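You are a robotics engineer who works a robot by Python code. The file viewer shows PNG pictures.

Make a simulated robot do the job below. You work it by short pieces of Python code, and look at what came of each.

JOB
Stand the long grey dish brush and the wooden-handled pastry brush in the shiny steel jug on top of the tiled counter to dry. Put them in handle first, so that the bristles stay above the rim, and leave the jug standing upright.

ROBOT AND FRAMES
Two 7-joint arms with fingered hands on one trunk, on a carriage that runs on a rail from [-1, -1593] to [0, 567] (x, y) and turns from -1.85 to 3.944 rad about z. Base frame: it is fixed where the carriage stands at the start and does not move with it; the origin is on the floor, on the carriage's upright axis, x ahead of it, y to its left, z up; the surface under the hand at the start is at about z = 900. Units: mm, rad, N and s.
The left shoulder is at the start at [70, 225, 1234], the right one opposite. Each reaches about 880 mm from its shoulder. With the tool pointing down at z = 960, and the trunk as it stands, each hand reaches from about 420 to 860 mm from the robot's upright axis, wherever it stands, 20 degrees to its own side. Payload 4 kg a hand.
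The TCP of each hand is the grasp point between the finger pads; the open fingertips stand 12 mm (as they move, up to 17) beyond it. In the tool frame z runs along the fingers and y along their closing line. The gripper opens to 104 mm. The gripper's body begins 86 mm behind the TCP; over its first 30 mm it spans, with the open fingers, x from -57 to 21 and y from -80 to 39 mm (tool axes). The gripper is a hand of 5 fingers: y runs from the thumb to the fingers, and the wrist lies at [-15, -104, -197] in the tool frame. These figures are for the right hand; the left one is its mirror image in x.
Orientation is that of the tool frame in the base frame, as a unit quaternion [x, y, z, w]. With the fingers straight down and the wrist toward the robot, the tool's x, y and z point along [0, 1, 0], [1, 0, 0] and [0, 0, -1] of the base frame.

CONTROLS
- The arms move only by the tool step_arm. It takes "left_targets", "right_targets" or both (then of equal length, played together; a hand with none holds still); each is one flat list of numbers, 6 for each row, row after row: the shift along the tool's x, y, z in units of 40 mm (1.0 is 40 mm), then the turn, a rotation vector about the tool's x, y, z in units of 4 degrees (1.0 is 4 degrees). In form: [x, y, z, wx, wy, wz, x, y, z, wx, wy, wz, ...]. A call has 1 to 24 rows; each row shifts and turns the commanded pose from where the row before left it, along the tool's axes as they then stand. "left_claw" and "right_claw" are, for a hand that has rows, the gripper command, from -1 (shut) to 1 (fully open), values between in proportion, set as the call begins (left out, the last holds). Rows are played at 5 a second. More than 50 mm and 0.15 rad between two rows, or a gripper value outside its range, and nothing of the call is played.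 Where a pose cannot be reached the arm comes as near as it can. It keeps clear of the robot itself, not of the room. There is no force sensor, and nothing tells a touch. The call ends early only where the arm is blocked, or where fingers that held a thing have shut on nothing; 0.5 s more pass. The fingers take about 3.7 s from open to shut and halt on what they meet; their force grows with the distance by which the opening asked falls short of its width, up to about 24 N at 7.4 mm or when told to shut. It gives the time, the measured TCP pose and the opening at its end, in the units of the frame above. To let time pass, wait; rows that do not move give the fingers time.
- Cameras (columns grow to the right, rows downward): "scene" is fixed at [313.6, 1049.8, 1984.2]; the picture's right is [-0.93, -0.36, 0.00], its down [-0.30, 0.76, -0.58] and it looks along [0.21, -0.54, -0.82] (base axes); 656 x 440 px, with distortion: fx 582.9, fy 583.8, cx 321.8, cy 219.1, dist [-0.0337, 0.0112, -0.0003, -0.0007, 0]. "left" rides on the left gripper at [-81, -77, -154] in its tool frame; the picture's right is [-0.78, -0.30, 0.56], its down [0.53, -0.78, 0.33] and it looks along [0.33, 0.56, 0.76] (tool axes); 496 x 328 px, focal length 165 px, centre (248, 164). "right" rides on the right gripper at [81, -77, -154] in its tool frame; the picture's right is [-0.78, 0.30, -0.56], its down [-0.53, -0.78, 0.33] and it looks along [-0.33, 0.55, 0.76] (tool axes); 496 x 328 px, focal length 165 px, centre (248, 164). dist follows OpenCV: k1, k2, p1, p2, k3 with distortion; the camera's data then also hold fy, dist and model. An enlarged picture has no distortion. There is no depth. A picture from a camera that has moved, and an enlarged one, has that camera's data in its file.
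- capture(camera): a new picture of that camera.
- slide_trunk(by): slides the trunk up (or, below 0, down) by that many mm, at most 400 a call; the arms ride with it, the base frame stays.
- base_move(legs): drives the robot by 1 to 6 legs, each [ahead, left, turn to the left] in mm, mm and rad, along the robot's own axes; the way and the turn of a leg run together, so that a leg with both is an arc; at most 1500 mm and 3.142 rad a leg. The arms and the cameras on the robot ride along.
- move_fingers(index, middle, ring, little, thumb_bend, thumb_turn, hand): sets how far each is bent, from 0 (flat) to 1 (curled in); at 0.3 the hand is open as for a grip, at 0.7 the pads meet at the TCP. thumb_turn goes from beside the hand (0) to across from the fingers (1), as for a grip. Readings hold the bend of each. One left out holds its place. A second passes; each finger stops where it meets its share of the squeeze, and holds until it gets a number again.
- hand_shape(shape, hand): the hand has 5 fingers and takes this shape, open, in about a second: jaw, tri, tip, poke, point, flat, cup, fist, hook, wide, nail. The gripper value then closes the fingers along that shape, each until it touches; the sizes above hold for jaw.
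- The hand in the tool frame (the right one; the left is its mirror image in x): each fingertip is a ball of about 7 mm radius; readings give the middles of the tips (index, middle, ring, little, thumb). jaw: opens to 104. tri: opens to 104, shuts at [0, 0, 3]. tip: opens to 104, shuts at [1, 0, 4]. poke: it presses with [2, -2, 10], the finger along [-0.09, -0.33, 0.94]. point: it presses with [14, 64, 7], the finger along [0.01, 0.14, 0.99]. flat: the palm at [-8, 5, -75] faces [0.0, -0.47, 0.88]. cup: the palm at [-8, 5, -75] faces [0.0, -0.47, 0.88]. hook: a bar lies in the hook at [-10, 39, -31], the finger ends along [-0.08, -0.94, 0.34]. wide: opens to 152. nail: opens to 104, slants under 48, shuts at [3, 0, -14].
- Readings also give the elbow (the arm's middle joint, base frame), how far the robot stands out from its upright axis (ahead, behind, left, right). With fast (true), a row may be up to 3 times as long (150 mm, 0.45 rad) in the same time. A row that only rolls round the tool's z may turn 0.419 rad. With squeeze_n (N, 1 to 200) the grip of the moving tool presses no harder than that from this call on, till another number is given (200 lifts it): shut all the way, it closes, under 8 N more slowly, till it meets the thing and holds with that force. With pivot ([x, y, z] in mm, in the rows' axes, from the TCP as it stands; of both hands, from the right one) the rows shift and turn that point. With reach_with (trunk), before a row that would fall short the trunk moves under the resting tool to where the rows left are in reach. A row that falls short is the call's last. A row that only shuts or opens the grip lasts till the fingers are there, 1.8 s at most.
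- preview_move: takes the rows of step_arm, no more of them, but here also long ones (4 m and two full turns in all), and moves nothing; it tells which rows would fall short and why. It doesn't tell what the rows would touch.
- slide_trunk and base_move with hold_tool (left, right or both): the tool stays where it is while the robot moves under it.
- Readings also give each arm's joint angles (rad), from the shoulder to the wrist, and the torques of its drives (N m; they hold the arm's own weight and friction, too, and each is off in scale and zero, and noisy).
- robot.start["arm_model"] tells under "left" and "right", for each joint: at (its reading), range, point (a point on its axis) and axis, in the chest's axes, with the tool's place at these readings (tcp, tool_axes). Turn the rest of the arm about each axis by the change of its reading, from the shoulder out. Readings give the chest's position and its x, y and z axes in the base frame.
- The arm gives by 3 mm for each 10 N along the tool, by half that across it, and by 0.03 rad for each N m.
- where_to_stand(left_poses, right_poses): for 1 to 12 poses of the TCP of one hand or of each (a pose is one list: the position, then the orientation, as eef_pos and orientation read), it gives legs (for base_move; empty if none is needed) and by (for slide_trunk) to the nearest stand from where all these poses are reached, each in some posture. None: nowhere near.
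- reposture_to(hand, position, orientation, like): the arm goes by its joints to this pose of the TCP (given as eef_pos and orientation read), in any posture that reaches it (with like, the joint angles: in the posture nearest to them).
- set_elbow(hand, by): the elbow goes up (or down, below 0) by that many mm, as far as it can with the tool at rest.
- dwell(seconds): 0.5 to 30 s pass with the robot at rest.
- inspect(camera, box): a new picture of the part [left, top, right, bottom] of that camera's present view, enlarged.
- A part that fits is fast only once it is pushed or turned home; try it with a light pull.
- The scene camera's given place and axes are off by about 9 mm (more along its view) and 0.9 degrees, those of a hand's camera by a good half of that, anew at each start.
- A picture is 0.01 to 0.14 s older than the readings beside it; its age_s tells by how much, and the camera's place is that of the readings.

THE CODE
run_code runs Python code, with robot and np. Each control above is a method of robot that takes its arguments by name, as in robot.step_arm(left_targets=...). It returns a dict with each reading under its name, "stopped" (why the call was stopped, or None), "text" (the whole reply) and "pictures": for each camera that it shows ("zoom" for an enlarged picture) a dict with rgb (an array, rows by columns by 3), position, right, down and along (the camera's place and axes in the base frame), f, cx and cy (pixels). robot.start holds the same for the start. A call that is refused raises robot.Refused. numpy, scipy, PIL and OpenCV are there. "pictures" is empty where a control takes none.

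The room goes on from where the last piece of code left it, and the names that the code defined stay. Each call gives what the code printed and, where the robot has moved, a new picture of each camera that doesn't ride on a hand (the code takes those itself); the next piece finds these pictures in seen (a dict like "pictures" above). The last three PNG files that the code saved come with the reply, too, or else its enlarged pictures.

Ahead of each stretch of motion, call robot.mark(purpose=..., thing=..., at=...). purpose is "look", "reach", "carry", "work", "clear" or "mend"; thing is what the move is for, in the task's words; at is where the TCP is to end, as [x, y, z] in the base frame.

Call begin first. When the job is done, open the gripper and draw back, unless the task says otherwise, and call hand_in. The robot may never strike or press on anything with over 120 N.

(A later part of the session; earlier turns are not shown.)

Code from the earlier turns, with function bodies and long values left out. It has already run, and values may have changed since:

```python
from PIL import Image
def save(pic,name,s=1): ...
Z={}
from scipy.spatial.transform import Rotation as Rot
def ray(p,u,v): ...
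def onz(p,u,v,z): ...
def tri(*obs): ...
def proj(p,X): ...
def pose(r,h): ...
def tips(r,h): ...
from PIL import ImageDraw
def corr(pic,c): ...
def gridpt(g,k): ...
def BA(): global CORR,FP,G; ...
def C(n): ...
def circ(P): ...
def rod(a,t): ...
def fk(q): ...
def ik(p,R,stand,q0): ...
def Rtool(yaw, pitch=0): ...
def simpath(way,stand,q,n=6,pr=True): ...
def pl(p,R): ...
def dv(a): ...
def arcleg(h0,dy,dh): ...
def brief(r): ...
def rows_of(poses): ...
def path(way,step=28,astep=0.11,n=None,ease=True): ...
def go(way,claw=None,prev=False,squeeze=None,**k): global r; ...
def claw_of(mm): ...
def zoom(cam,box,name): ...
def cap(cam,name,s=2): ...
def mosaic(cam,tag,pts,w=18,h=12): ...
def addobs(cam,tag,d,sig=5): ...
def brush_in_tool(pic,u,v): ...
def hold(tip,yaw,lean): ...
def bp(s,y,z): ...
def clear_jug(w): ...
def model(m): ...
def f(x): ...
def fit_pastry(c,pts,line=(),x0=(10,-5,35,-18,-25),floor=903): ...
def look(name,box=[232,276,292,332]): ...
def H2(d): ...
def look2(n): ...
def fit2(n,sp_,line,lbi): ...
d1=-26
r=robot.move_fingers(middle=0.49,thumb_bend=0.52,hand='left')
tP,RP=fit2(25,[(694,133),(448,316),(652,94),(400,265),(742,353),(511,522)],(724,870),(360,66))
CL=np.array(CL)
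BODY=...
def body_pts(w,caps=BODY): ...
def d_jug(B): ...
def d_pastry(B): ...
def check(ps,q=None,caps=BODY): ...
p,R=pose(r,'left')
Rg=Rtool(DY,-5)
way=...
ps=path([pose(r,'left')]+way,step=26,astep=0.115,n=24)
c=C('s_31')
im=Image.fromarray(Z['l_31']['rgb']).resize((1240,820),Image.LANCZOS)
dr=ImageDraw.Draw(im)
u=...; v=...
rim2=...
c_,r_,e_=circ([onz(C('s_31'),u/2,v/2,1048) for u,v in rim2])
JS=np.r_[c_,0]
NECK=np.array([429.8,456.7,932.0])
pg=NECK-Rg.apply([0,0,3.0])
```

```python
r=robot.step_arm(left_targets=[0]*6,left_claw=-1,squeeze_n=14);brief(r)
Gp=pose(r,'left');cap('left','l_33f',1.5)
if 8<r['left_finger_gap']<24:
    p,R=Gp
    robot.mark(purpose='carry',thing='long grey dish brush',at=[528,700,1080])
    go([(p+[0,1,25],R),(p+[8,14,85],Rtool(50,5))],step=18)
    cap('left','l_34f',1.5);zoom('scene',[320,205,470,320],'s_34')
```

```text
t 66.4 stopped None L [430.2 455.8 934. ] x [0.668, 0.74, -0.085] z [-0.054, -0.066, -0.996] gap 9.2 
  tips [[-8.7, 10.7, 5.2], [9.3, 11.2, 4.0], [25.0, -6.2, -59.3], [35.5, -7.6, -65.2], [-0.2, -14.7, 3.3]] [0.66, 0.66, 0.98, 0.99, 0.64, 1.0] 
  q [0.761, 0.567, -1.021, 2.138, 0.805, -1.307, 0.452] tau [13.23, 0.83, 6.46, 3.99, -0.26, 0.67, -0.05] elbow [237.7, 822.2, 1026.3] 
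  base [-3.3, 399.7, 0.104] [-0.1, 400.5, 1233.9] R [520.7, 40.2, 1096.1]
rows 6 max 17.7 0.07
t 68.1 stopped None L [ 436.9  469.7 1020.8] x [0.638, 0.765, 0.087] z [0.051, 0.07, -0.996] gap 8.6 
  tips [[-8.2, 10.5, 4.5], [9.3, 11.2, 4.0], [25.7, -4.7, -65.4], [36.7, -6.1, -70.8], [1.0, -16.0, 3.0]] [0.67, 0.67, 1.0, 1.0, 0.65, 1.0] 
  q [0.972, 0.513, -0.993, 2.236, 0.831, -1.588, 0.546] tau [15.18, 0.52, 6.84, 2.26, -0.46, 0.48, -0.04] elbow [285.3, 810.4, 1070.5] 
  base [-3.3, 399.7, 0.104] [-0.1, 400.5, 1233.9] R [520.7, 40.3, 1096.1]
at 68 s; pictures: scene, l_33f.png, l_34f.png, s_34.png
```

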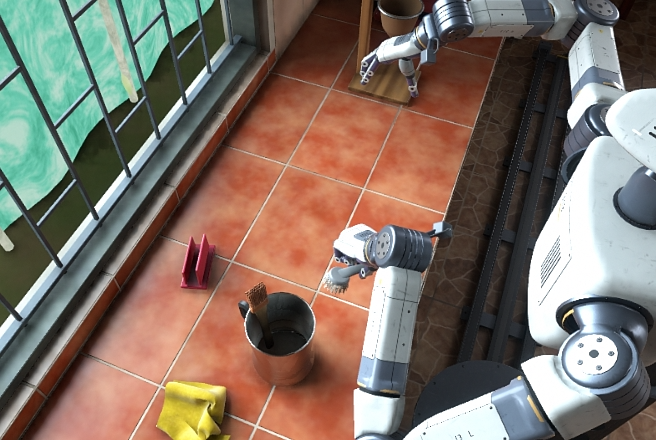

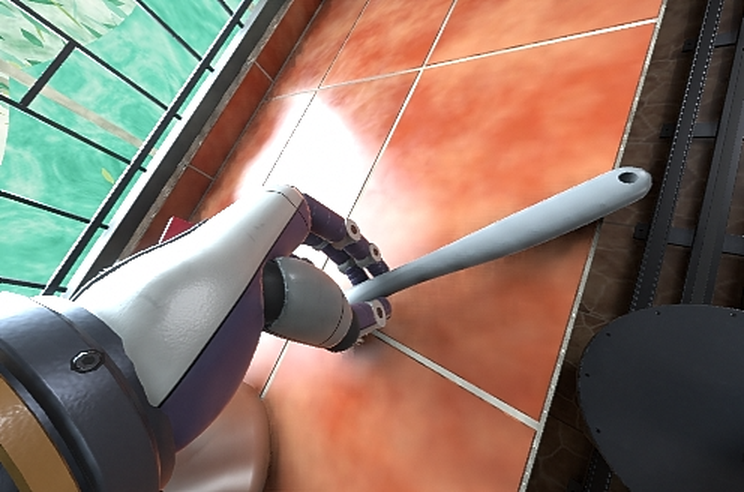

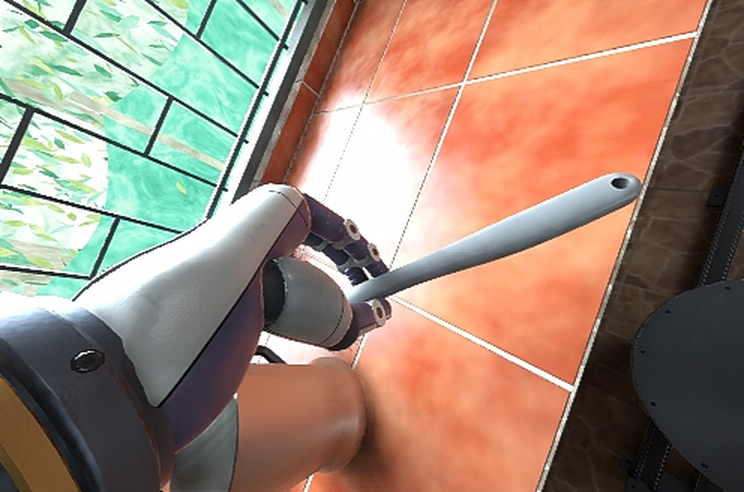

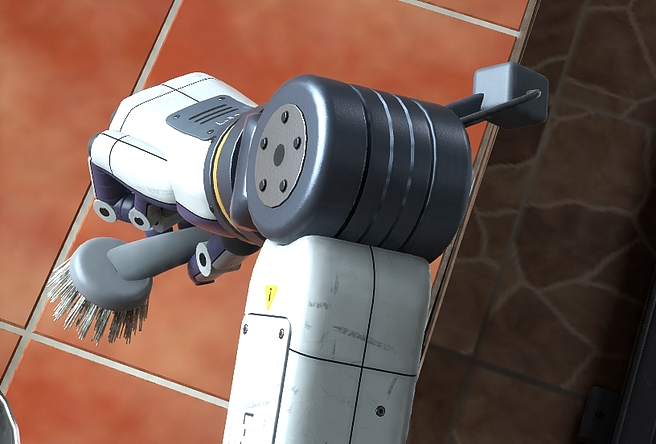

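```python
HOLE=np.array([-168.1,0,18.8]);DTIP=np.array([-179,0,28.6]);DCON=np.array([-32,0,9.9]);DHEAD=np.array([44,0,1.8]);NT=np.array([0.5,-2.4,2.5])
def dish_in_tool(pic,u,v):
    p,R=pose(r,'left');o,d=ray(pic,u,v);o=R.inv().apply(o-p);d=R.inv().apply(d);L=np.linalg.norm(HOLE)
    b=d@(o-NT);t=-b+np.sqrt(b*b-((o-NT)@(o-NT)-L**2));h=o+t*d
    a,c=HOLE/L,(h-NT)/L;ax=np.cross(a,c);Rd=Rot.from_rotvec(ax/np.linalg.norm(ax)*np.arcsin(np.linalg.norm(ax)))
    x=(DCON-DTIP)/np.linalg.norm(DCON-DTIP);y=np.array([0,1.,0])
    print('hole',h,'rot',np.degrees(Rd.as_rotvec()));return NT+Rd.apply(DTIP),Rd*Rot.from_matrix(np.c_[x,y,np.cross(x,y)]),Rd
TIP,RB,RD=dish_in_tool(C('l_34f'),620/1.5,184/1.5);print(TIP)
p,R=pose(r,'left');print('head pred',proj(C('s_34'),p+R.apply(NT+RD.apply(DHEAD))))
def hold2(tip,d,lean,tw):
    Rw=Rtool(d,90-lean)*Rot.from_rotvec([np.radians(tw),0,0])*RB.inv();return (np.array(tip,float)-Rw.apply(TIP),Rw)
BODY2=[((-9,23,4),(-9,31,-14),8),((-9,31,-14),(-10,39,-39),9),((-10,39,-39),(-10,24,-80),10),((9,23,4),(9,41,-36),9),((9,41,-36),(9,26,-80),10)]+BODY[5:]
for dl,tw in[(75,0),(85,-10),(90,-20),(85,-25)]:
    wf=hold2(JS+27*dv(dl)+[0,0,902],dl,11.7,tw);wu=hold2(JS+20*dv(dl)+[0,0,1072],dl,11.7,tw);wm=hold2([430,590,1075],70,35,-10)
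    B=body_pts(wf,BODY2);print(dl,tw,wf[0],wu[0],wm[0],'jug',d_jug(B).min().round(),'pastry',d_pastry(B).min().round(),B[d_pastry(B).argmin(),4])
    go([wm,wu,wf],prev=True,step=30,astep=0.14)
    simpath([pose(r,'left'),wm,wu,wf],(401,0.104,1234.6),np.array(r['left_joint angles']),n=5)
```

```text
hole [-163.5   -6.6   43.5] rot [0.2 7.7 1.4]
[-173.    -6.9   54.7]
head pred [116.  271.2]
75 0 [ 541.3  699.1 1081.3] [ 539.5  692.3 1251.3] [ 464.   680.8 1228.5] jug 16.0 pastry -1.0 2.0
rows 21 max 44.9 0.18
every row is in reach
left fingertips at the last pose, as now bent (base frame): [[552.0, 696.0, 1071.0], [555.0, 703.0, 1087.0], [524.0, 655.0, 1131.0], [523.0, 656.0, 1145.0], [527.0, 706.0, 1079.0]]
   [ 464.   680.8 1228.5] err 0.0 margin 0.15 [1.85, 1.01, -1.32, 2.35, 1.02, -1.62, 0.47] elbow [ 204.  928. 1294.] wrist [ 302.  634. 1375.]
   [ 539.5  692.3 1251.3] err 0.0 margin 0.21 [2.14, 0.65, -1.85, 2.06, 0.82, -1.76, 0.52] elbow [ 265.  847. 1383.] wrist [ 393.  555. 1351.]
   [ 541.3  699.1 1081.3] err 0.0 margin 0.25 [1.82, 0.63, -2.03, 2.11, 0.48, -1.76, 0.79] elbow [ 303.  847. 1295.] wrist [ 395.  562. 1181.]
85 -10 [ 530.3  701.  1081.4] [ 529.7  694.  1251.4] [ 464.   680.8 1228.5] jug 16.0 pastry 10.0 2.0
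rows 21 max 44.9 0.179
every row is in reach
left fingertips at the last pose, as now bent (base frame): [[542.0, 699.0, 1072.0], [545.0, 706.0, 1087.0], [512.0, 658.0, 1131.0], [510.0, 658.0, 1145.0], [517.0, 708.0, 1079.0]]
   [ 464.   680.8 1228.5] err 0.0 margin 0.15 [1.85, 1.01, -1.32, 2.35, 1.02, -1.62, 0.47] elbow [ 204.  928. 1294.] wrist [ 302.  634. 1375.]
   [ 529.7  694.  1251.4] err 0.0 margin 0.20 [2.15, 0.67, -1.85, 2.11, 0.8, -1.78, 0.56] elbow [ 260.  852. 1383.] wrist [ 381.  557. 1346.]
   [ 530.3  701.  1081.4] err 0.0 margin 0.21 [1.82, 0.65, -2.05, 2.16, 0.45, -1.79, 0.84] elbow [ 301.  850. 1295.] wrist [ 381.  564. 1176.]
90 -20 [ 524.   701.3 1081.4] [ 524.   694.3 1251.4] [ 464.   680.8 1228.5] jug 17.0 pastry 19.0 2.0
rows 20 max 46.8 0.178
every row is in reach
left fingertips at the last pose, as now bent (base frame): [[535.0, 698.0, 1072.0], [538.0, 705.0, 1088.0], [500.0, 660.0, 1131.0], [498.0, 660.0, 1144.0], [511.0, 710.0, 1078.0]]
   [ 464.   680.8 1228.5] err 0.0 margin 0.15 [1.85, 1.01, -1.32, 2.35, 1.02, -1.62, 0.47] elbow [ 204.  928. 1294.] wrist [ 302.  634. 1375.]
   [ 524.   694.3 1251.4] err 0.0 margin 0.19 [2.1, 0.74, -1.79, 2.19, 0.72, -1.75, 0.52] elbow [ 251.  871. 1365.] wrist [ 361.  570. 1341.]
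   [ 524.   701.3 1081.4] err 0.0 margin 0.23 [1.71, 0.74, -1.95, 2.23, 0.29, -1.78, 0.74] elbow [ 284.  874. 1264.] wrist [ 361.  577. 1171.]
85 -25 [ 528.1  701.3 1081.4] [ 527.5  694.3 1251.4] [ 464.   680.8 1228.5] jug 18.0 pastry 22.0 2.0
rows 20 max 46.7 0.173
every row is in reach
left fingertips at the last pose, as now bent (base frame): [[539.0, 696.0, 1073.0], [542.0, 702.0, 1088.0], [496.0, 665.0, 1130.0], [494.0, 666.0, 1143.0], [517.0, 712.0, 1078.0]]
   [ 464.   680.8 1228.5] err 0.0 margin 0.15 [1.85, 1.01, -1.32, 2.35, 1.02, -1.62, 0.47] elbow [ 204.  928. 1294.] wrist [ 302.  634. 1375.]
   [ 527.5  694.3 1251.4] err 0.0 margin 0.18 [1.98, 0.88, -1.65, 2.27, 0.63, -1.62, 0.37] elbow [ 234.  901. 1326.] wrist [ 344.  600. 1338.]
   [ 528.1  701.3 1081.4] err 0.0 margin 0.19 [1.5, 0.9, -1.74, 2.3, 0.1, -1.61, 0.52] elbow [ 244.  908. 1215.] wrist [ 344.  607. 1168.]
at 68 s; pictures: scene
```

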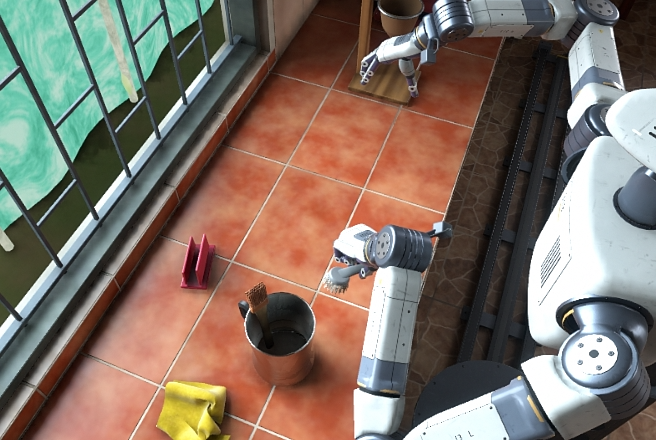

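```python
dl,tw=92,-15
wf=hold2(JS+27*dv(dl)+[0,0,902],dl,11.7,tw);wu=hold2(JS+22*dv(dl)+[0,0,1068],dl,11.7,tw)
wa=hold2([370,460,1030],62,55,-4);wm=hold2([462,610,1078],80,25,-11)
ps=go([wa,wm,wu],prev=True,step=24,astep=0.1)
DP=np.array([[-172,0,27,12],[-133,0,21,13],[-97,0,14,13],[-64,0,9,11],[-32,0,4,9],[44,0,14,30]])
for w in ps+path([wu,wf],n=6)[1:]:
    Bd=np.c_[w[0]+w[1].apply(NT+RD.apply(DP[:,:3])),DP[:,3]];B=body_pts(w,BODY2)
    print(w[0].round(),'tip',(w[0]+w[1].apply(TIP)).round(),'brush-jug %.0f brush-pastry %.0f hand-jug %.0f hand-pastry %.0f'%(d_jug(Bd).min(),d_pastry(Bd).min(),d_jug(B).min(),d_pastry(B).min()))
```

```text
rows 17 max 28.6 0.105
every row is in reach
left fingertips at the last pose, as now bent (base frame): [[534.0, 694.0, 1238.0], [537.0, 701.0, 1253.0], [505.0, 652.0, 1297.0], [503.0, 653.0, 1310.0], [509.0, 703.0, 1244.0]]
[ 437.  470. 1021.] tip [324. 346. 951.] brush-jug 59 brush-pastry 118 hand-jug 92 hand-pastry 140
[ 437.  479. 1030.] tip [327. 353. 959.] brush-jug 51 brush-pastry 109 hand-jug 86 hand-pastry 132
[ 437.  496. 1047.] tip [332. 368. 972.] brush-jug 35 brush-pastry 95 hand-jug 78 hand-pastry 119
[ 437.  513. 1064.] tip [338. 383. 984.] brush-jug 22 brush-pastry 85 hand-jug 78 hand-pastry 108
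[ 437.  529. 1081.] tip [344. 399. 995.] brush-jug 17 brush-pastry 78 hand-jug 72 hand-pastry 102
[ 438.  545. 1098.] tip [ 351.  415. 1005.] brush-jug 25 brush-pastry 73 hand-jug 68 hand-pastry 101
[ 438.  561. 1114.] tip [ 358.  432. 1015.] brush-jug 40 brush-pastry 73 hand-jug 71 hand-pastry 105
[ 439.  577. 1132.] tip [ 366.  450. 1025.] brush-jug 58 brush-pastry 76 hand-jug 80 hand-pastry 101
[ 440.  593. 1149.] tip [ 374.  468. 1034.] brush-jug 78 brush-pastry 85 hand-jug 94 hand-pastry 101
[ 442.  610. 1170.] tip [ 385.  490. 1046.] brush-jug 91 brush-pastry 100 hand-jug 110 hand-pastry 106
[ 447.  627. 1192.] tip [ 399.  515. 1057.] brush-jug 86 brush-pastry 120 hand-jug 130 hand-pastry 117
[ 453.  643. 1214.] tip [ 415.  542. 1068.] brush-jug 73 brush-pastry 124 hand-jug 151 hand-pastry 127
[ 460.  658. 1232.] tip [ 433.  569. 1076.] brush-jug 53 brush-pastry 112 hand-jug 169 hand-pastry 138
[ 469.  671. 1243.] tip [ 450.  595. 1079.] brush-jug 34 brush-pastry 96 hand-jug 180 hand-pastry 146
[ 478.  681. 1246.] tip [ 468.  617. 1076.] brush-jug 23 brush-pastry 80 hand-jug 183 hand-pastry 146
[ 494.  688. 1247.] tip [ 489.  638. 1072.] brush-jug 19 brush-pastry 62 hand-jug 183 hand-pastry 141
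[ 514.  694. 1247.] tip [ 513.  659. 1069.] brush-jug 16 brush-pastry 49 hand-jug 183 hand-pastry 135
[ 523.  696. 1247.] tip [ 524.  668. 1068.] brush-jug 15 brush-pastry 43 hand-jug 181 hand-pastry 134
[ 523.  697. 1229.] tip [ 524.  668. 1050.] brush-jug -4 brush-pastry 41 hand-jug 165 hand-pastry 117
[ 523.  698. 1196.] tip [ 524.  669. 1017.] brush-jug -12 brush-pastry 45 hand-jug 131 hand-pastry 88
[ 523.  699. 1163.] tip [524. 670. 983.] brush-jug -13 brush-pastry 48 hand-jug 98 hand-pastry 59
[ 523.  700. 1130.] tip [524. 671. 950.] brush-jug -13 brush-pastry 51 hand-jug 65 hand-pastry 32
[ 523.  701. 1096.] tip [524. 672. 917.] brush-jug -13 brush-pastry 57 hand-jug 32 hand-pastry 18
[ 523.  701. 1081.] tip [524. 673. 902.] brush-jug -13 brush-pastry 61 hand-jug 17 hand-pastry 16
at 68 s; pictures: scene
```

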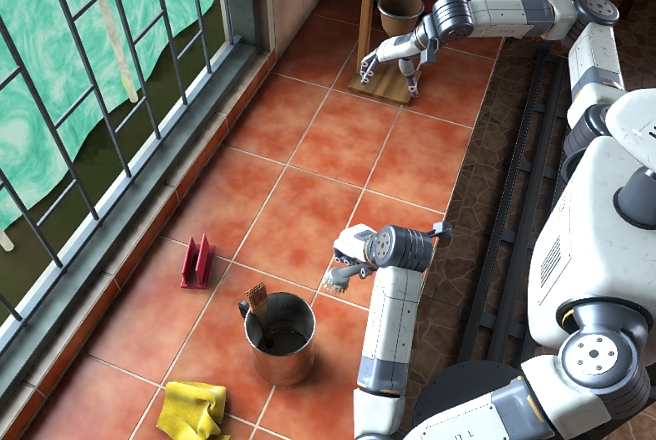

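```python
wa=hold2([366,425,1032],60,57,-3);wm=hold2([462,600,1084],80,25,-11);wu=hold2(JS+22*dv(dl)+[0,0,1072],dl,11.7,tw)
ps=path([pose(r,'left'),wa,wm,wu],step=24,astep=0.1)
print([int(d_jug(np.c_[w[0]+w[1].apply(NT+RD.apply(DP[:,:3])),DP[:,3]]).min()) for w in ps])
robot.mark(purpose='carry',thing='long grey dish brush',at=[float(v) for v in wf[0]])
go([wa,wm,wu],step=24,astep=0.1)
cap('left','l_35f',2);zoom('scene',[185,235,365,390],'s_35')
```

```text
[59, 52, 41, 32, 32, 41, 55, 73, 95, 106, 98, 84, 62, 42, 28, 23, 20, 18]
rows 17 max 27.8 0.102
t 72.2 stopped None L [ 523.5  696.7 1251.3] x [0.029, 0.442, 0.897] z [0.226, 0.871, -0.436] gap 8.7 
  tips [[-9.0, 10.6, 5.4], [9.3, 11.2, 4.0], [25.1, -4.0, -64.6], [36.7, -6.1, -70.8], [-0.7, -15.2, 3.1]] [0.66, 0.67, 1.0, 1.0, 0.65, 1.0] 
  q [1.998, 0.686, -1.689, 2.122, 0.703, -1.909, 0.501] tau [15.24, -1.37, 6.85, -2.95, -1.36, -0.17, -0.03] elbow [275.5, 855.8, 1349.5] 
  base [-3.3, 399.7, 0.104] [0.2, 400.8, 1234.1] R [520.7, 40.4, 1096.2]
at 72 s; pictures: scene, l_35f.png, s_35.png
```

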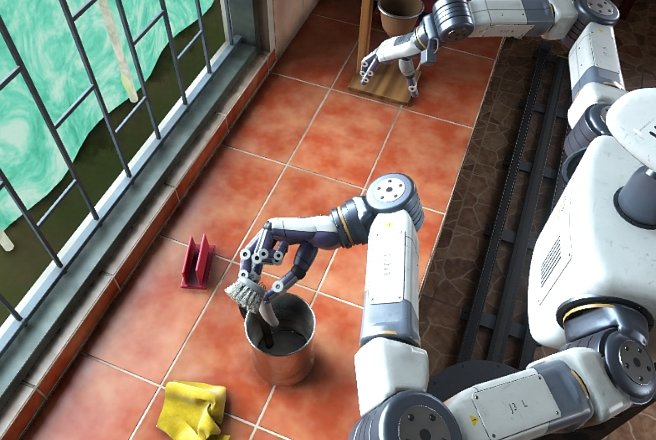

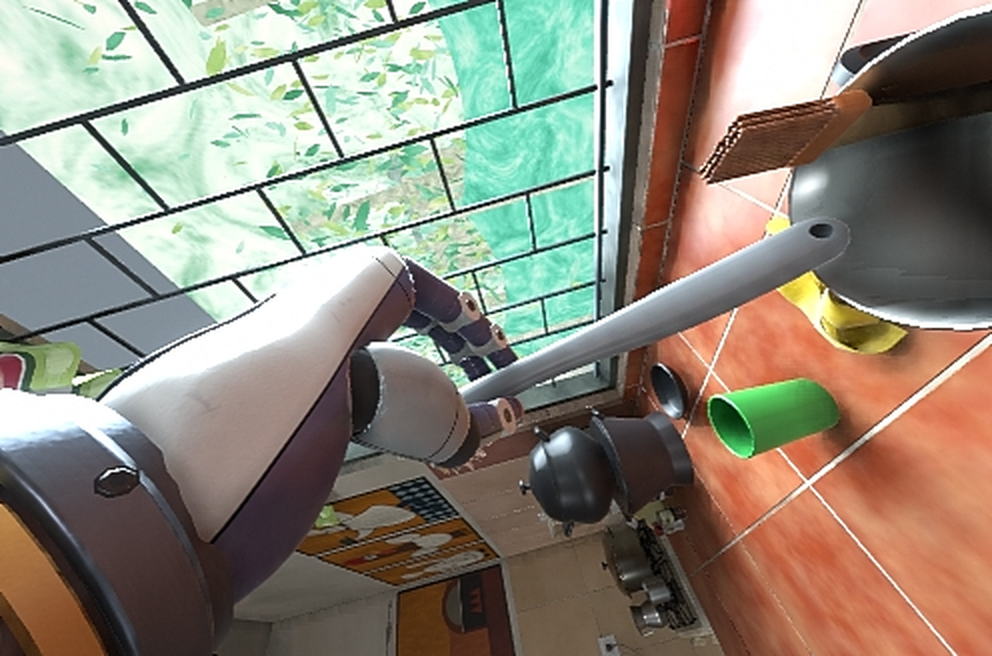

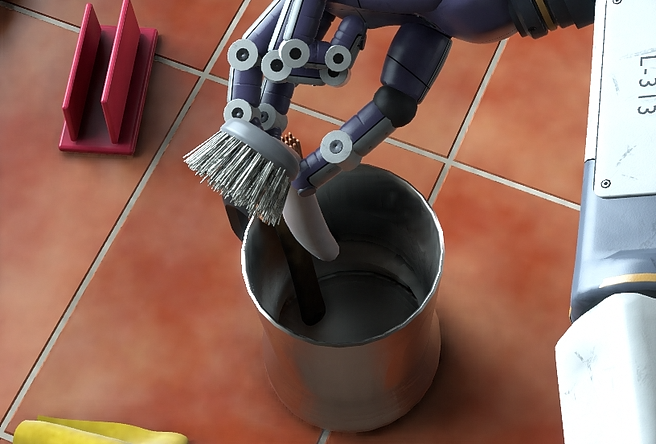

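```python
zoom('left',[380,95,440,135],'l_35e');zoom('scene',[215,262,305,335],'s_35e')
TIP,RB,RD=dish_in_tool(C('l_35f'),821/2,231/2);p,R=pose(r,'left');T=p+R.apply(TIP);print(TIP,T-JS)
for n in('l_35e','s_35e'):
    im=Image.fromarray(Z[n]['rgb']).point(lambda v:int(255*(v/255)**.6));im=im.resize((im.width*2,im.height*2),Image.LANCZOS);dr=ImageDraw.Draw(im)
    pts=[DTIP,HOLE,DHEAD,[-133,0,24],[-64,0,9]]+[[44+25*np.cos(a),25*np.sin(a),31] for a in np.linspace(0,6.28,20)]+[[44+19.5*np.cos(a),19.5*np.sin(a),5] for a in np.linspace(0,6.28,20)]
    for X in pts:
        u,v=2*proj(C(n),p+R.apply(NT+RD.apply(X)));dr.ellipse([u-2,v-2,u+2,v+2],fill='red')
    im.save(n+'.png')
l35=C('l_35f');print(circ([onz(l35,u/2,v/2,1048) for u,v in[(985,7),(930,22),(880,50),(845,83),(790,185),(789,212),(830,290),(870,314),(915,327),(980,331)]]))
```

```text
hole [-165.2    0.4   36.6] rot [-0.1  5.2 -0.9]
[-175.1    0.6   47.3] [   5.2   14.5 1073.7]
(array([525.3, 647.7]), np.float64(62.993309739505996), np.float64(0.6799258949920401))
at 72 s; pictures: l_35e.png, s_35e.png
```

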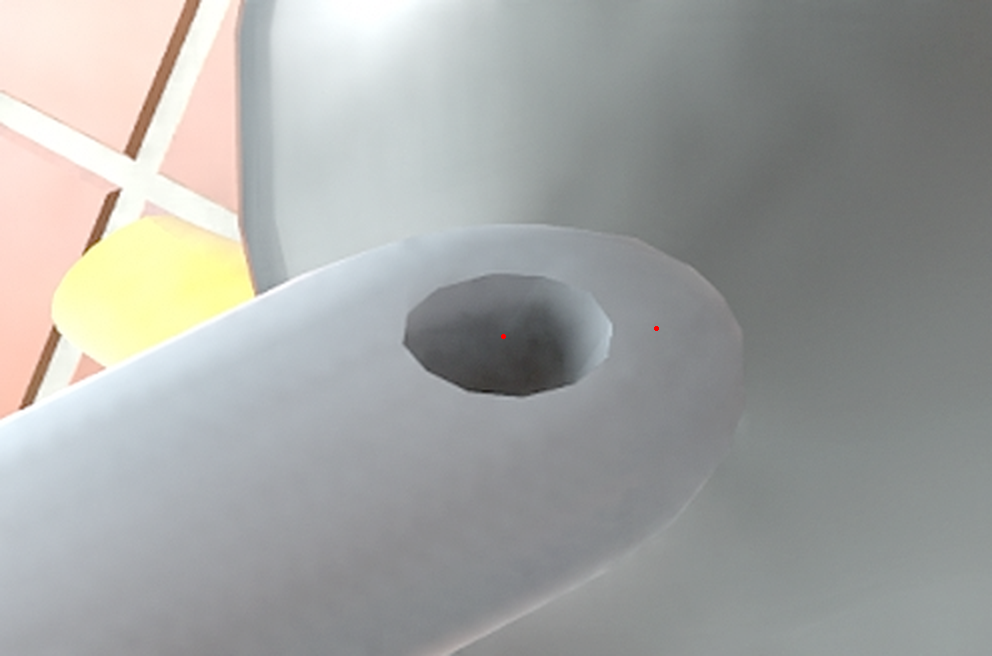

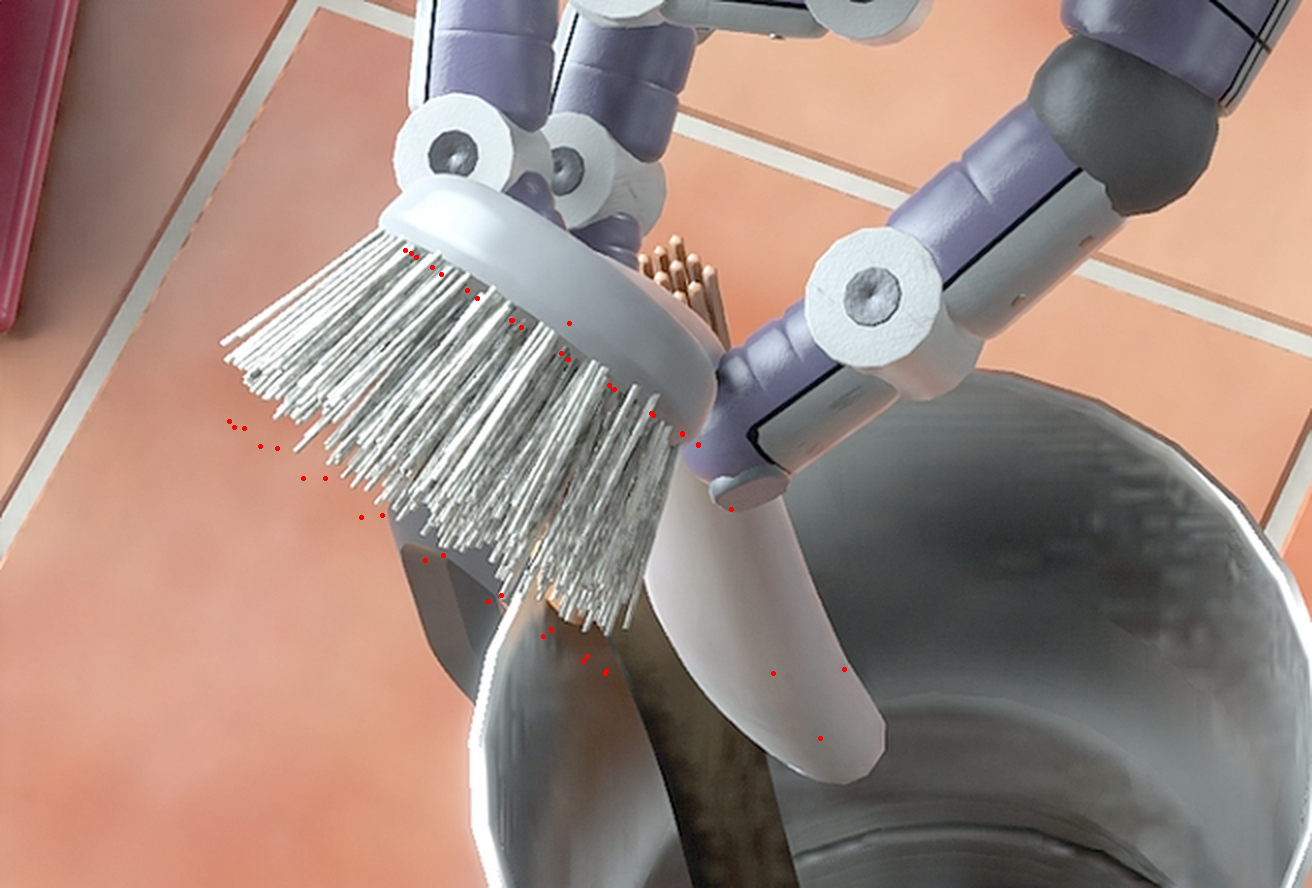

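```python
X,e=tri((C('s_35e'),848/2,748/2),(C('l_35e'),725/2,335/2));print(X-JS,e);TIPm=R.inv().apply(X-p);print(TIPm,np.linalg.norm(TIPm-NT),np.linalg.norm(DTIP))
NT=np.array([0.5,-1.5,1.0])
def set_tip(tp):
    global TIP,RB,RD
    a=DTIP/np.linalg.norm(DTIP);c=(tp-NT)/np.linalg.norm(tp-NT);ax=np.cross(a,c);RD=Rot.from_rotvec(ax/np.linalg.norm(ax)*np.arcsin(np.linalg.norm(ax)))
    x=(DCON-DTIP)/np.linalg.norm(DCON-DTIP);y=np.array([0,1.,0]);TIP=tp;RB=RD*Rot.from_matrix(np.c_[x,y,np.cross(x,y)])
set_tip(TIPm)
w1=hold2(JS+21*dv(dl)+[0,0,990],dl,10.5,tw);w2=hold2(JS+27*dv(dl)+[0,0,910],dl,10.8,tw)
B=body_pts(w2,BODY2);print(d_jug(B).min(),d_pastry(B).min())
go([w1,w2],step=18)
cap('left','l_36f',2);zoom('scene',[205,270,365,392],'s_36')
```

```text
[   1.7   13.8 1072.8] [0.6, 0.6]
[-176.3   -2.7   46.3] 182.13787207330998 181.2704057478771
25.188508703307434 16.684666013077816
rows 10 max 18.0 0.019
t 74.5 stopped None L [ 522.7  699.7 1090.2] x [0.033, 0.396, 0.918] z [0.226, 0.891, -0.393] gap 9.7 
  tips [[-9.0, 10.6, 5.4], [9.3, 11.2, 4.0], [25.1, -4.0, -64.6], [36.7, -6.1, -70.8], [-0.7, -15.2, 3.1]] [0.66, 0.67, 1.0, 1.0, 0.64, 1.0] 
  q [1.721, 0.641, -1.944, 2.159, 0.379, -1.916, 0.749] tau [16.09, -0.67, 7.09, -0.06, -1.17, -0.65, 0.05] elbow [306.6, 849.4, 1270.8] 
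  base [-3.3, 399.7, 0.104] [-0.3, 400.8, 1235.1] R [520.7, 40.2, 1096.0]
at 75 s; pictures: scene, l_36f.png, s_36.png
```

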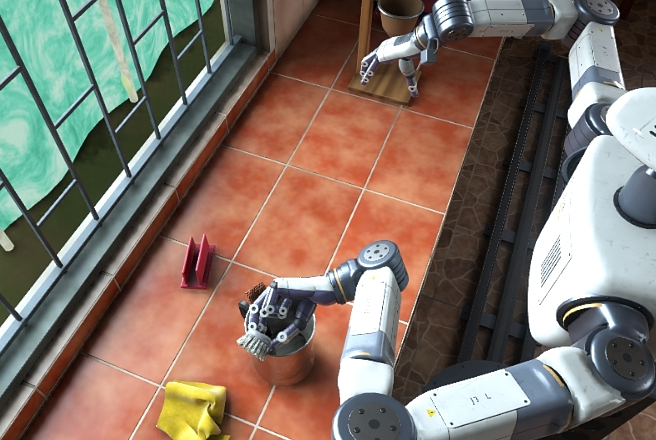

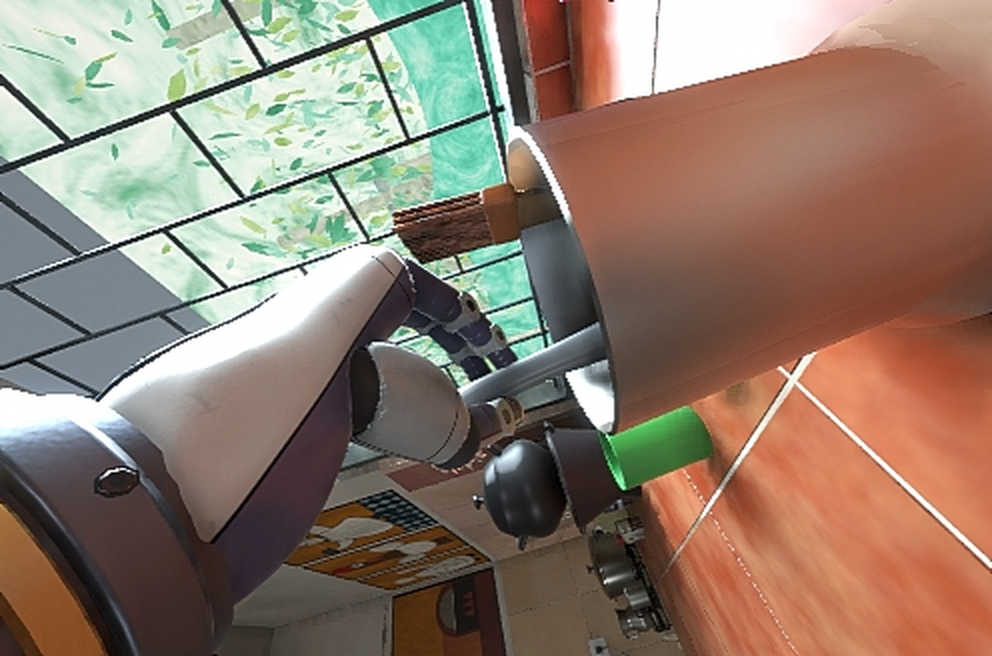

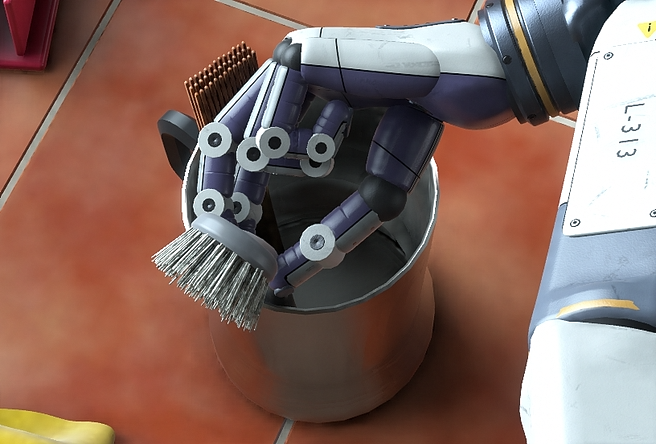

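```python
zoom('left',[225,150,315,225],'l_36z');zoom('scene',[225,312,300,366],'s_36z')
p,R=pose(r,'left');print('tip',p+R.apply(TIP)-JS,'con',p+R.apply(NT+RD.apply(DCON))-JS)
w3=hold2(JS+28*dv(dl)+[0,0,902],dl,10.8,tw)
go([w3],n=3)
p,R=pose(r,'left');print('tip',p+R.apply(TIP)-JS,'con',p+R.apply(NT+RD.apply(DCON))-JS)
zoom('left',[225,150,315,225],'l_37z');zoom('scene',[225,312,300,366],'s_37z')
def pair(a,b,c,d,out='pair.png'):
    W=Image.new('RGB',(1312,888))
    for i,n in enumerate((a,b,c,d)):W.paste(Image.fromarray(Z[n]['rgb']).point(lambda v:int(255*(v/255)**.7)).resize((656,440),Image.LANCZOS),((i%2)*656,(i//2)*444))
    import os
    for n in (a,b,c,d):
        if os.path.exists(n+'.png'):os.remove(n+'.png')
    W.save(out)
pair('l_36z','l_37z','s_36z','s_37z')
```

```text
tip [  0.1  25.8 910.1] con [  -1.4   54.4 1056.7]
rows 3 max 4.0 0.003
t 75.4 stopped None L [ 522.3  698.7 1081.9] x [0.043, 0.394, 0.918] z [0.22, 0.893, -0.394] gap 9.8 
  tips [[-7.4, 11.5, 3.8], [9.0, 12.1, 2.4], [25.1, -4.0, -64.6], [36.7, -6.1, -70.8], [-0.5, -15.9, 3.5]] [0.66, 0.67, 1.0, 1.0, 0.64, 1.0] 
  q [1.707, 0.639, -1.951, 2.154, 0.372, -1.913, 0.75] tau [15.38, -1.09, 6.9, -0.58, -0.9, -0.46, -0.04] elbow [310.5, 848.5, 1268.3] 
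  base [-3.3, 399.7, 0.104] [-0.4, 400.9, 1235.1] R [520.7, 40.3, 1096.1]
tip [ -2.3  25.2 901.7] con [  -2.2   53.5 1048.4]
at 75 s; pictures: scene, pair.png
```

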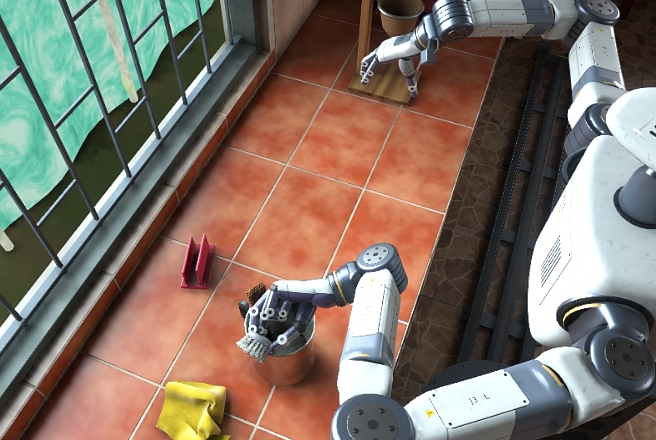

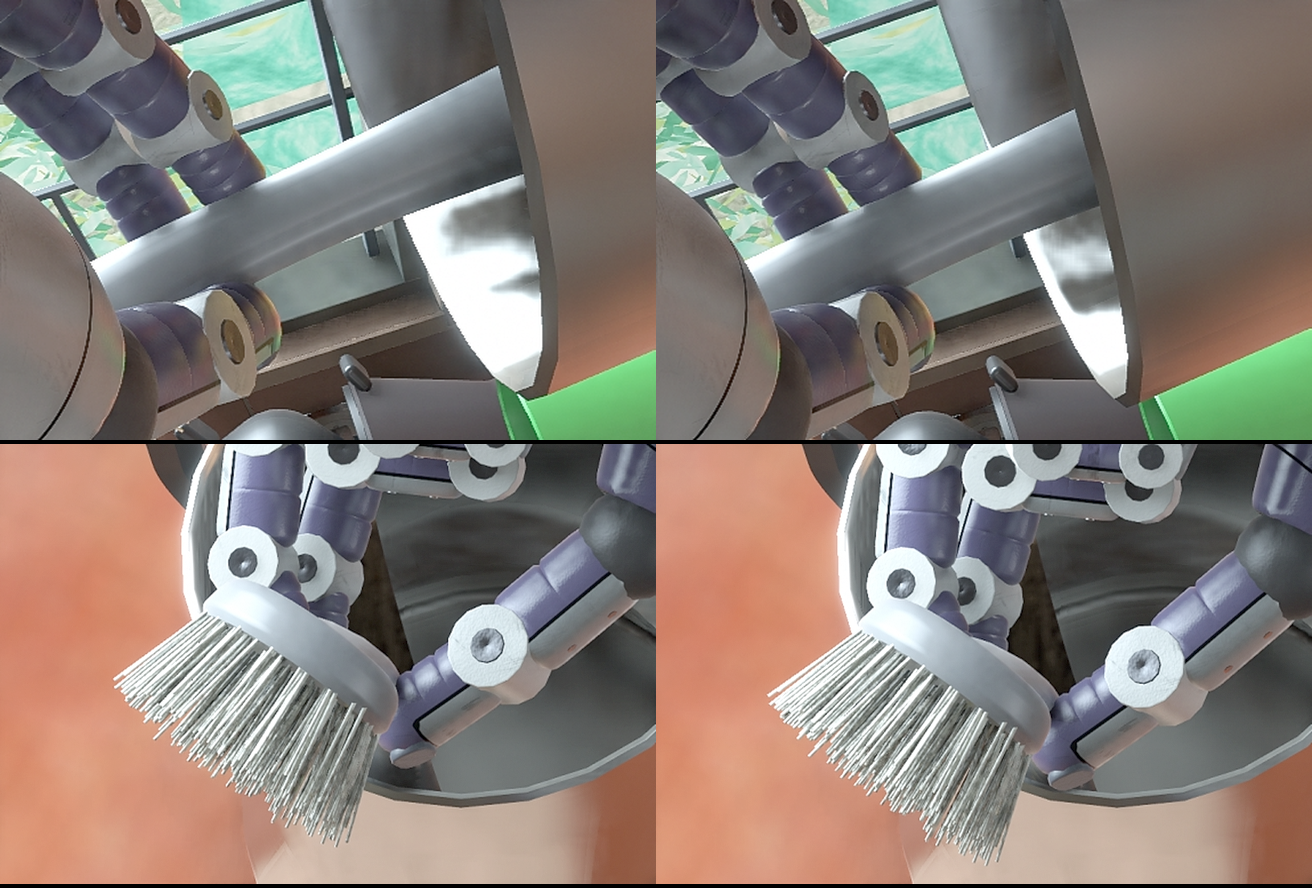

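```python
T=p+R.apply(TIP);Q=Rot.from_rotvec(np.cross([0,0,1],dv(dl))*np.radians(1.5))
w4=(T+Q.apply(p-T)+[0,0,0.4],Q*R)
go([w4],n=2)
zoom('left',[225,150,315,225],'l_38z');zoom('scene',[225,312,300,366],'s_38z')
robot.mark(purpose='clear',thing='long grey dish brush',at=[float(v) for v in w4[0]])
r=robot.move_fingers(index=0.57,middle=0.57,thumb_bend=0.56,hand='left');brief(r)
zoom('left',[225,150,315,225],'l_39z');zoom('scene',[225,312,300,366],'s_39z')
cap('left','l_39f',2)
pair('l_38z','l_39z','s_38z','s_39z')
```

```text
rows 2 max 2.4 0.013
t 76.2 stopped None L [ 523.4  703.3 1080.6] x [0.043, 0.42, 0.907] z [0.22, 0.881, -0.418] gap 9.8 
  tips [[-7.4, 11.5, 3.8], [9.0, 12.1, 2.4], [25.1, -4.0, -64.6], [36.7, -6.1, -70.8], [-0.5, -15.9, 3.5]] [0.66, 0.67, 1.0, 1.0, 0.64, 1.0] 
  q [1.728, 0.661, -1.96, 2.162, 0.391, -1.883, 0.768] tau [15.98, -0.12, 6.92, -0.77, -0.89, -0.77, -0.11] elbow [300.7, 854.8, 1272.4] 
  base [-3.3, 399.6, 0.104] [-0.3, 400.4, 1233.2] R [518.9, 39.8, 1096.0]
t 77.5 stopped None L [ 522.5  704.8 1081.3] x [0.041, 0.417, 0.908] z [0.22, 0.883, -0.415] gap 36.2 
  tips [[-6.9, 23.8, 3.2], [11.0, 24.8, 4.1], [25.1, -4.0, -64.6], [36.7, -6.1, -70.8], [3.0, -26.4, 2.7]] [0.57, 0.57, 1.0, 1.0, 0.57, 1.0] 
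  q [1.728, 0.661, -1.96, 2.162, 0.389, -1.883, 0.766] tau [15.9, -1.3, 6.86, -0.31, -1.05, -0.52, 0.02] elbow [300.7, 854.8, 1272.4] 
  base [-3.3, 399.7, 0.104] [0.2, 401.7, 1234.3] R [519.2, 41.2, 1096.9]
at 78 s; pictures: scene, l_39f.png, pair.png
```

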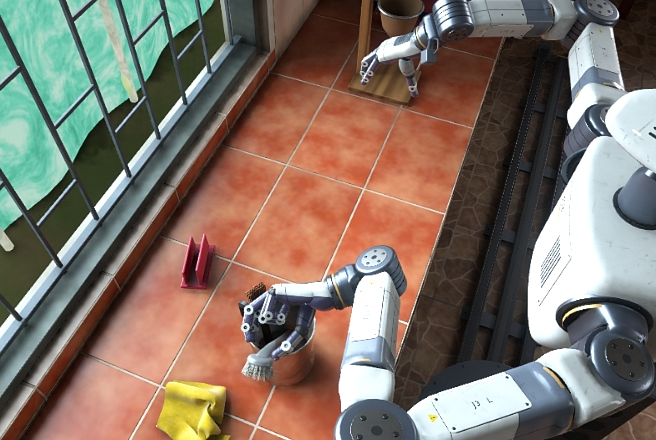

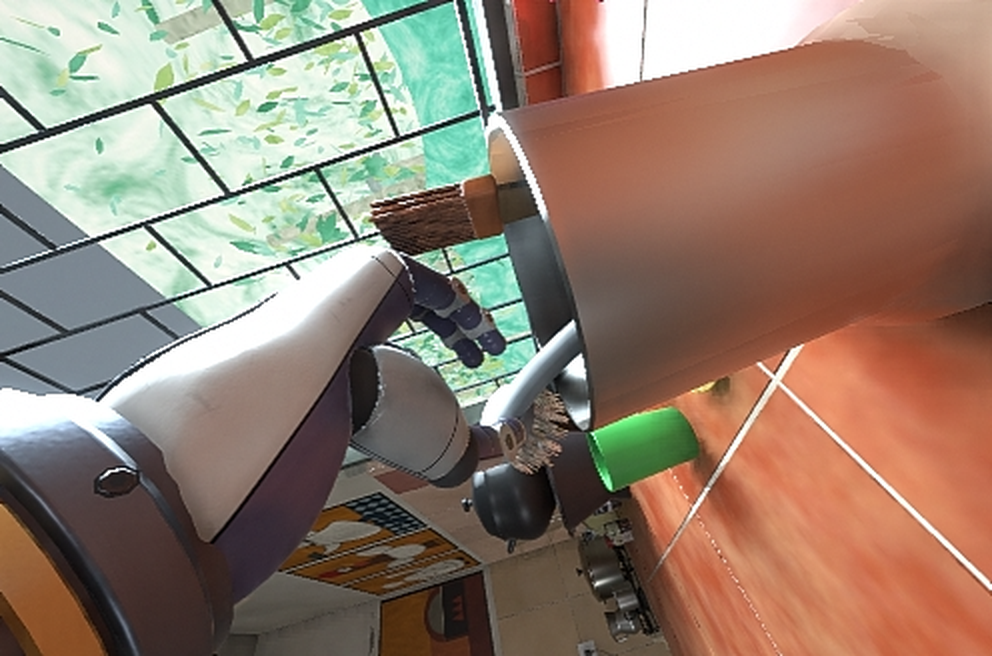

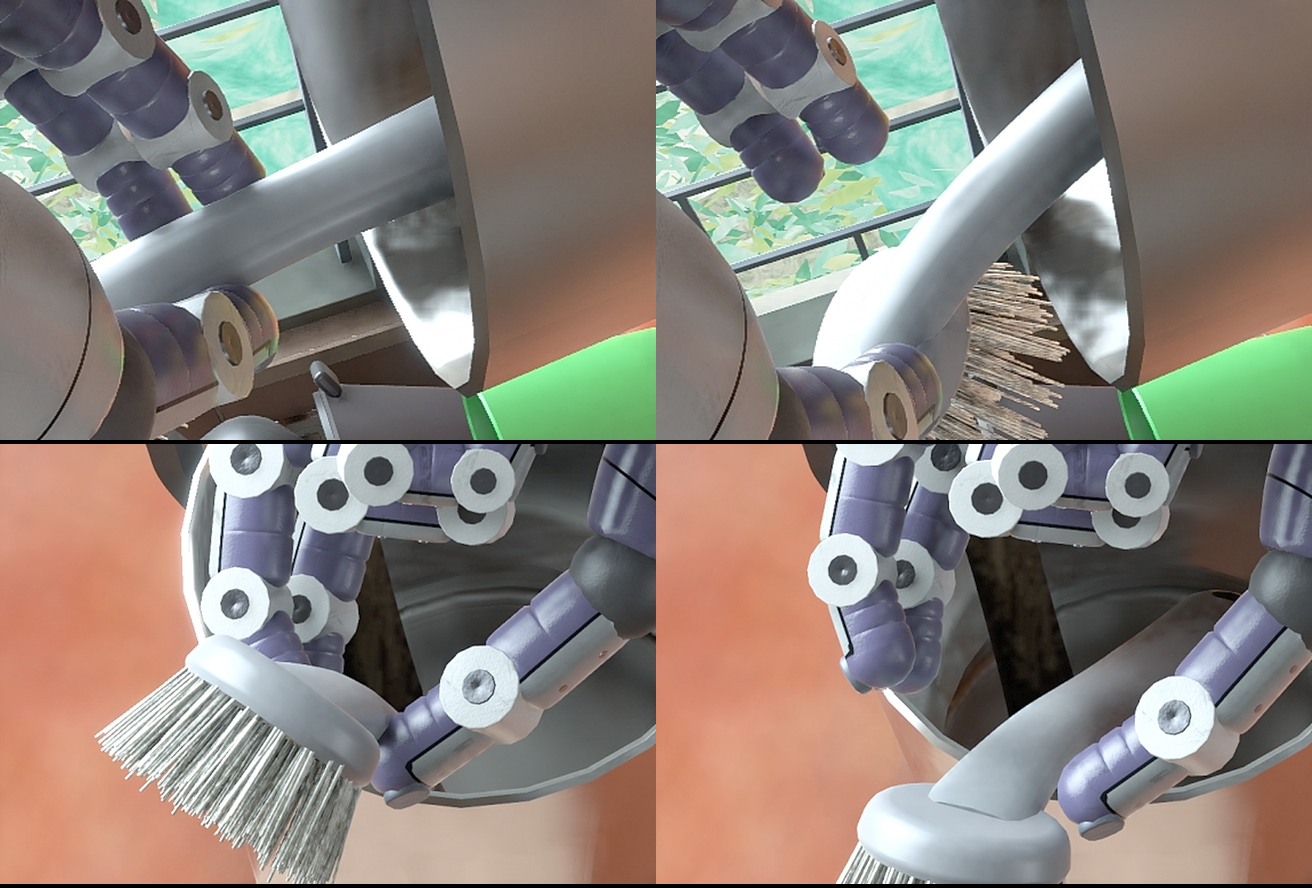

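```python
zoom('left',[225,175,315,250],'l_40');zoom('scene',[225,320,315,390],'s_40')
for n in('l_40','s_40'):
    im=Image.fromarray(Z[n]['rgb']).point(lambda v:int(255*(v/255)**.6));im=im.resize((im.width*2,im.height*2),Image.LANCZOS);dr=ImageDraw.Draw(im)
    for a in np.linspace(0,2*np.pi,120):
        u,v=2*proj(C(n),[JS[0]+62*np.cos(a),JS[1]+62*np.sin(a),1048]);dr.ellipse([u-1,v-1,u+1,v+1],fill='red')
    im.save(n+'.png')
```

```text
at 78 s; pictures: l_40.png, s_40.png
```

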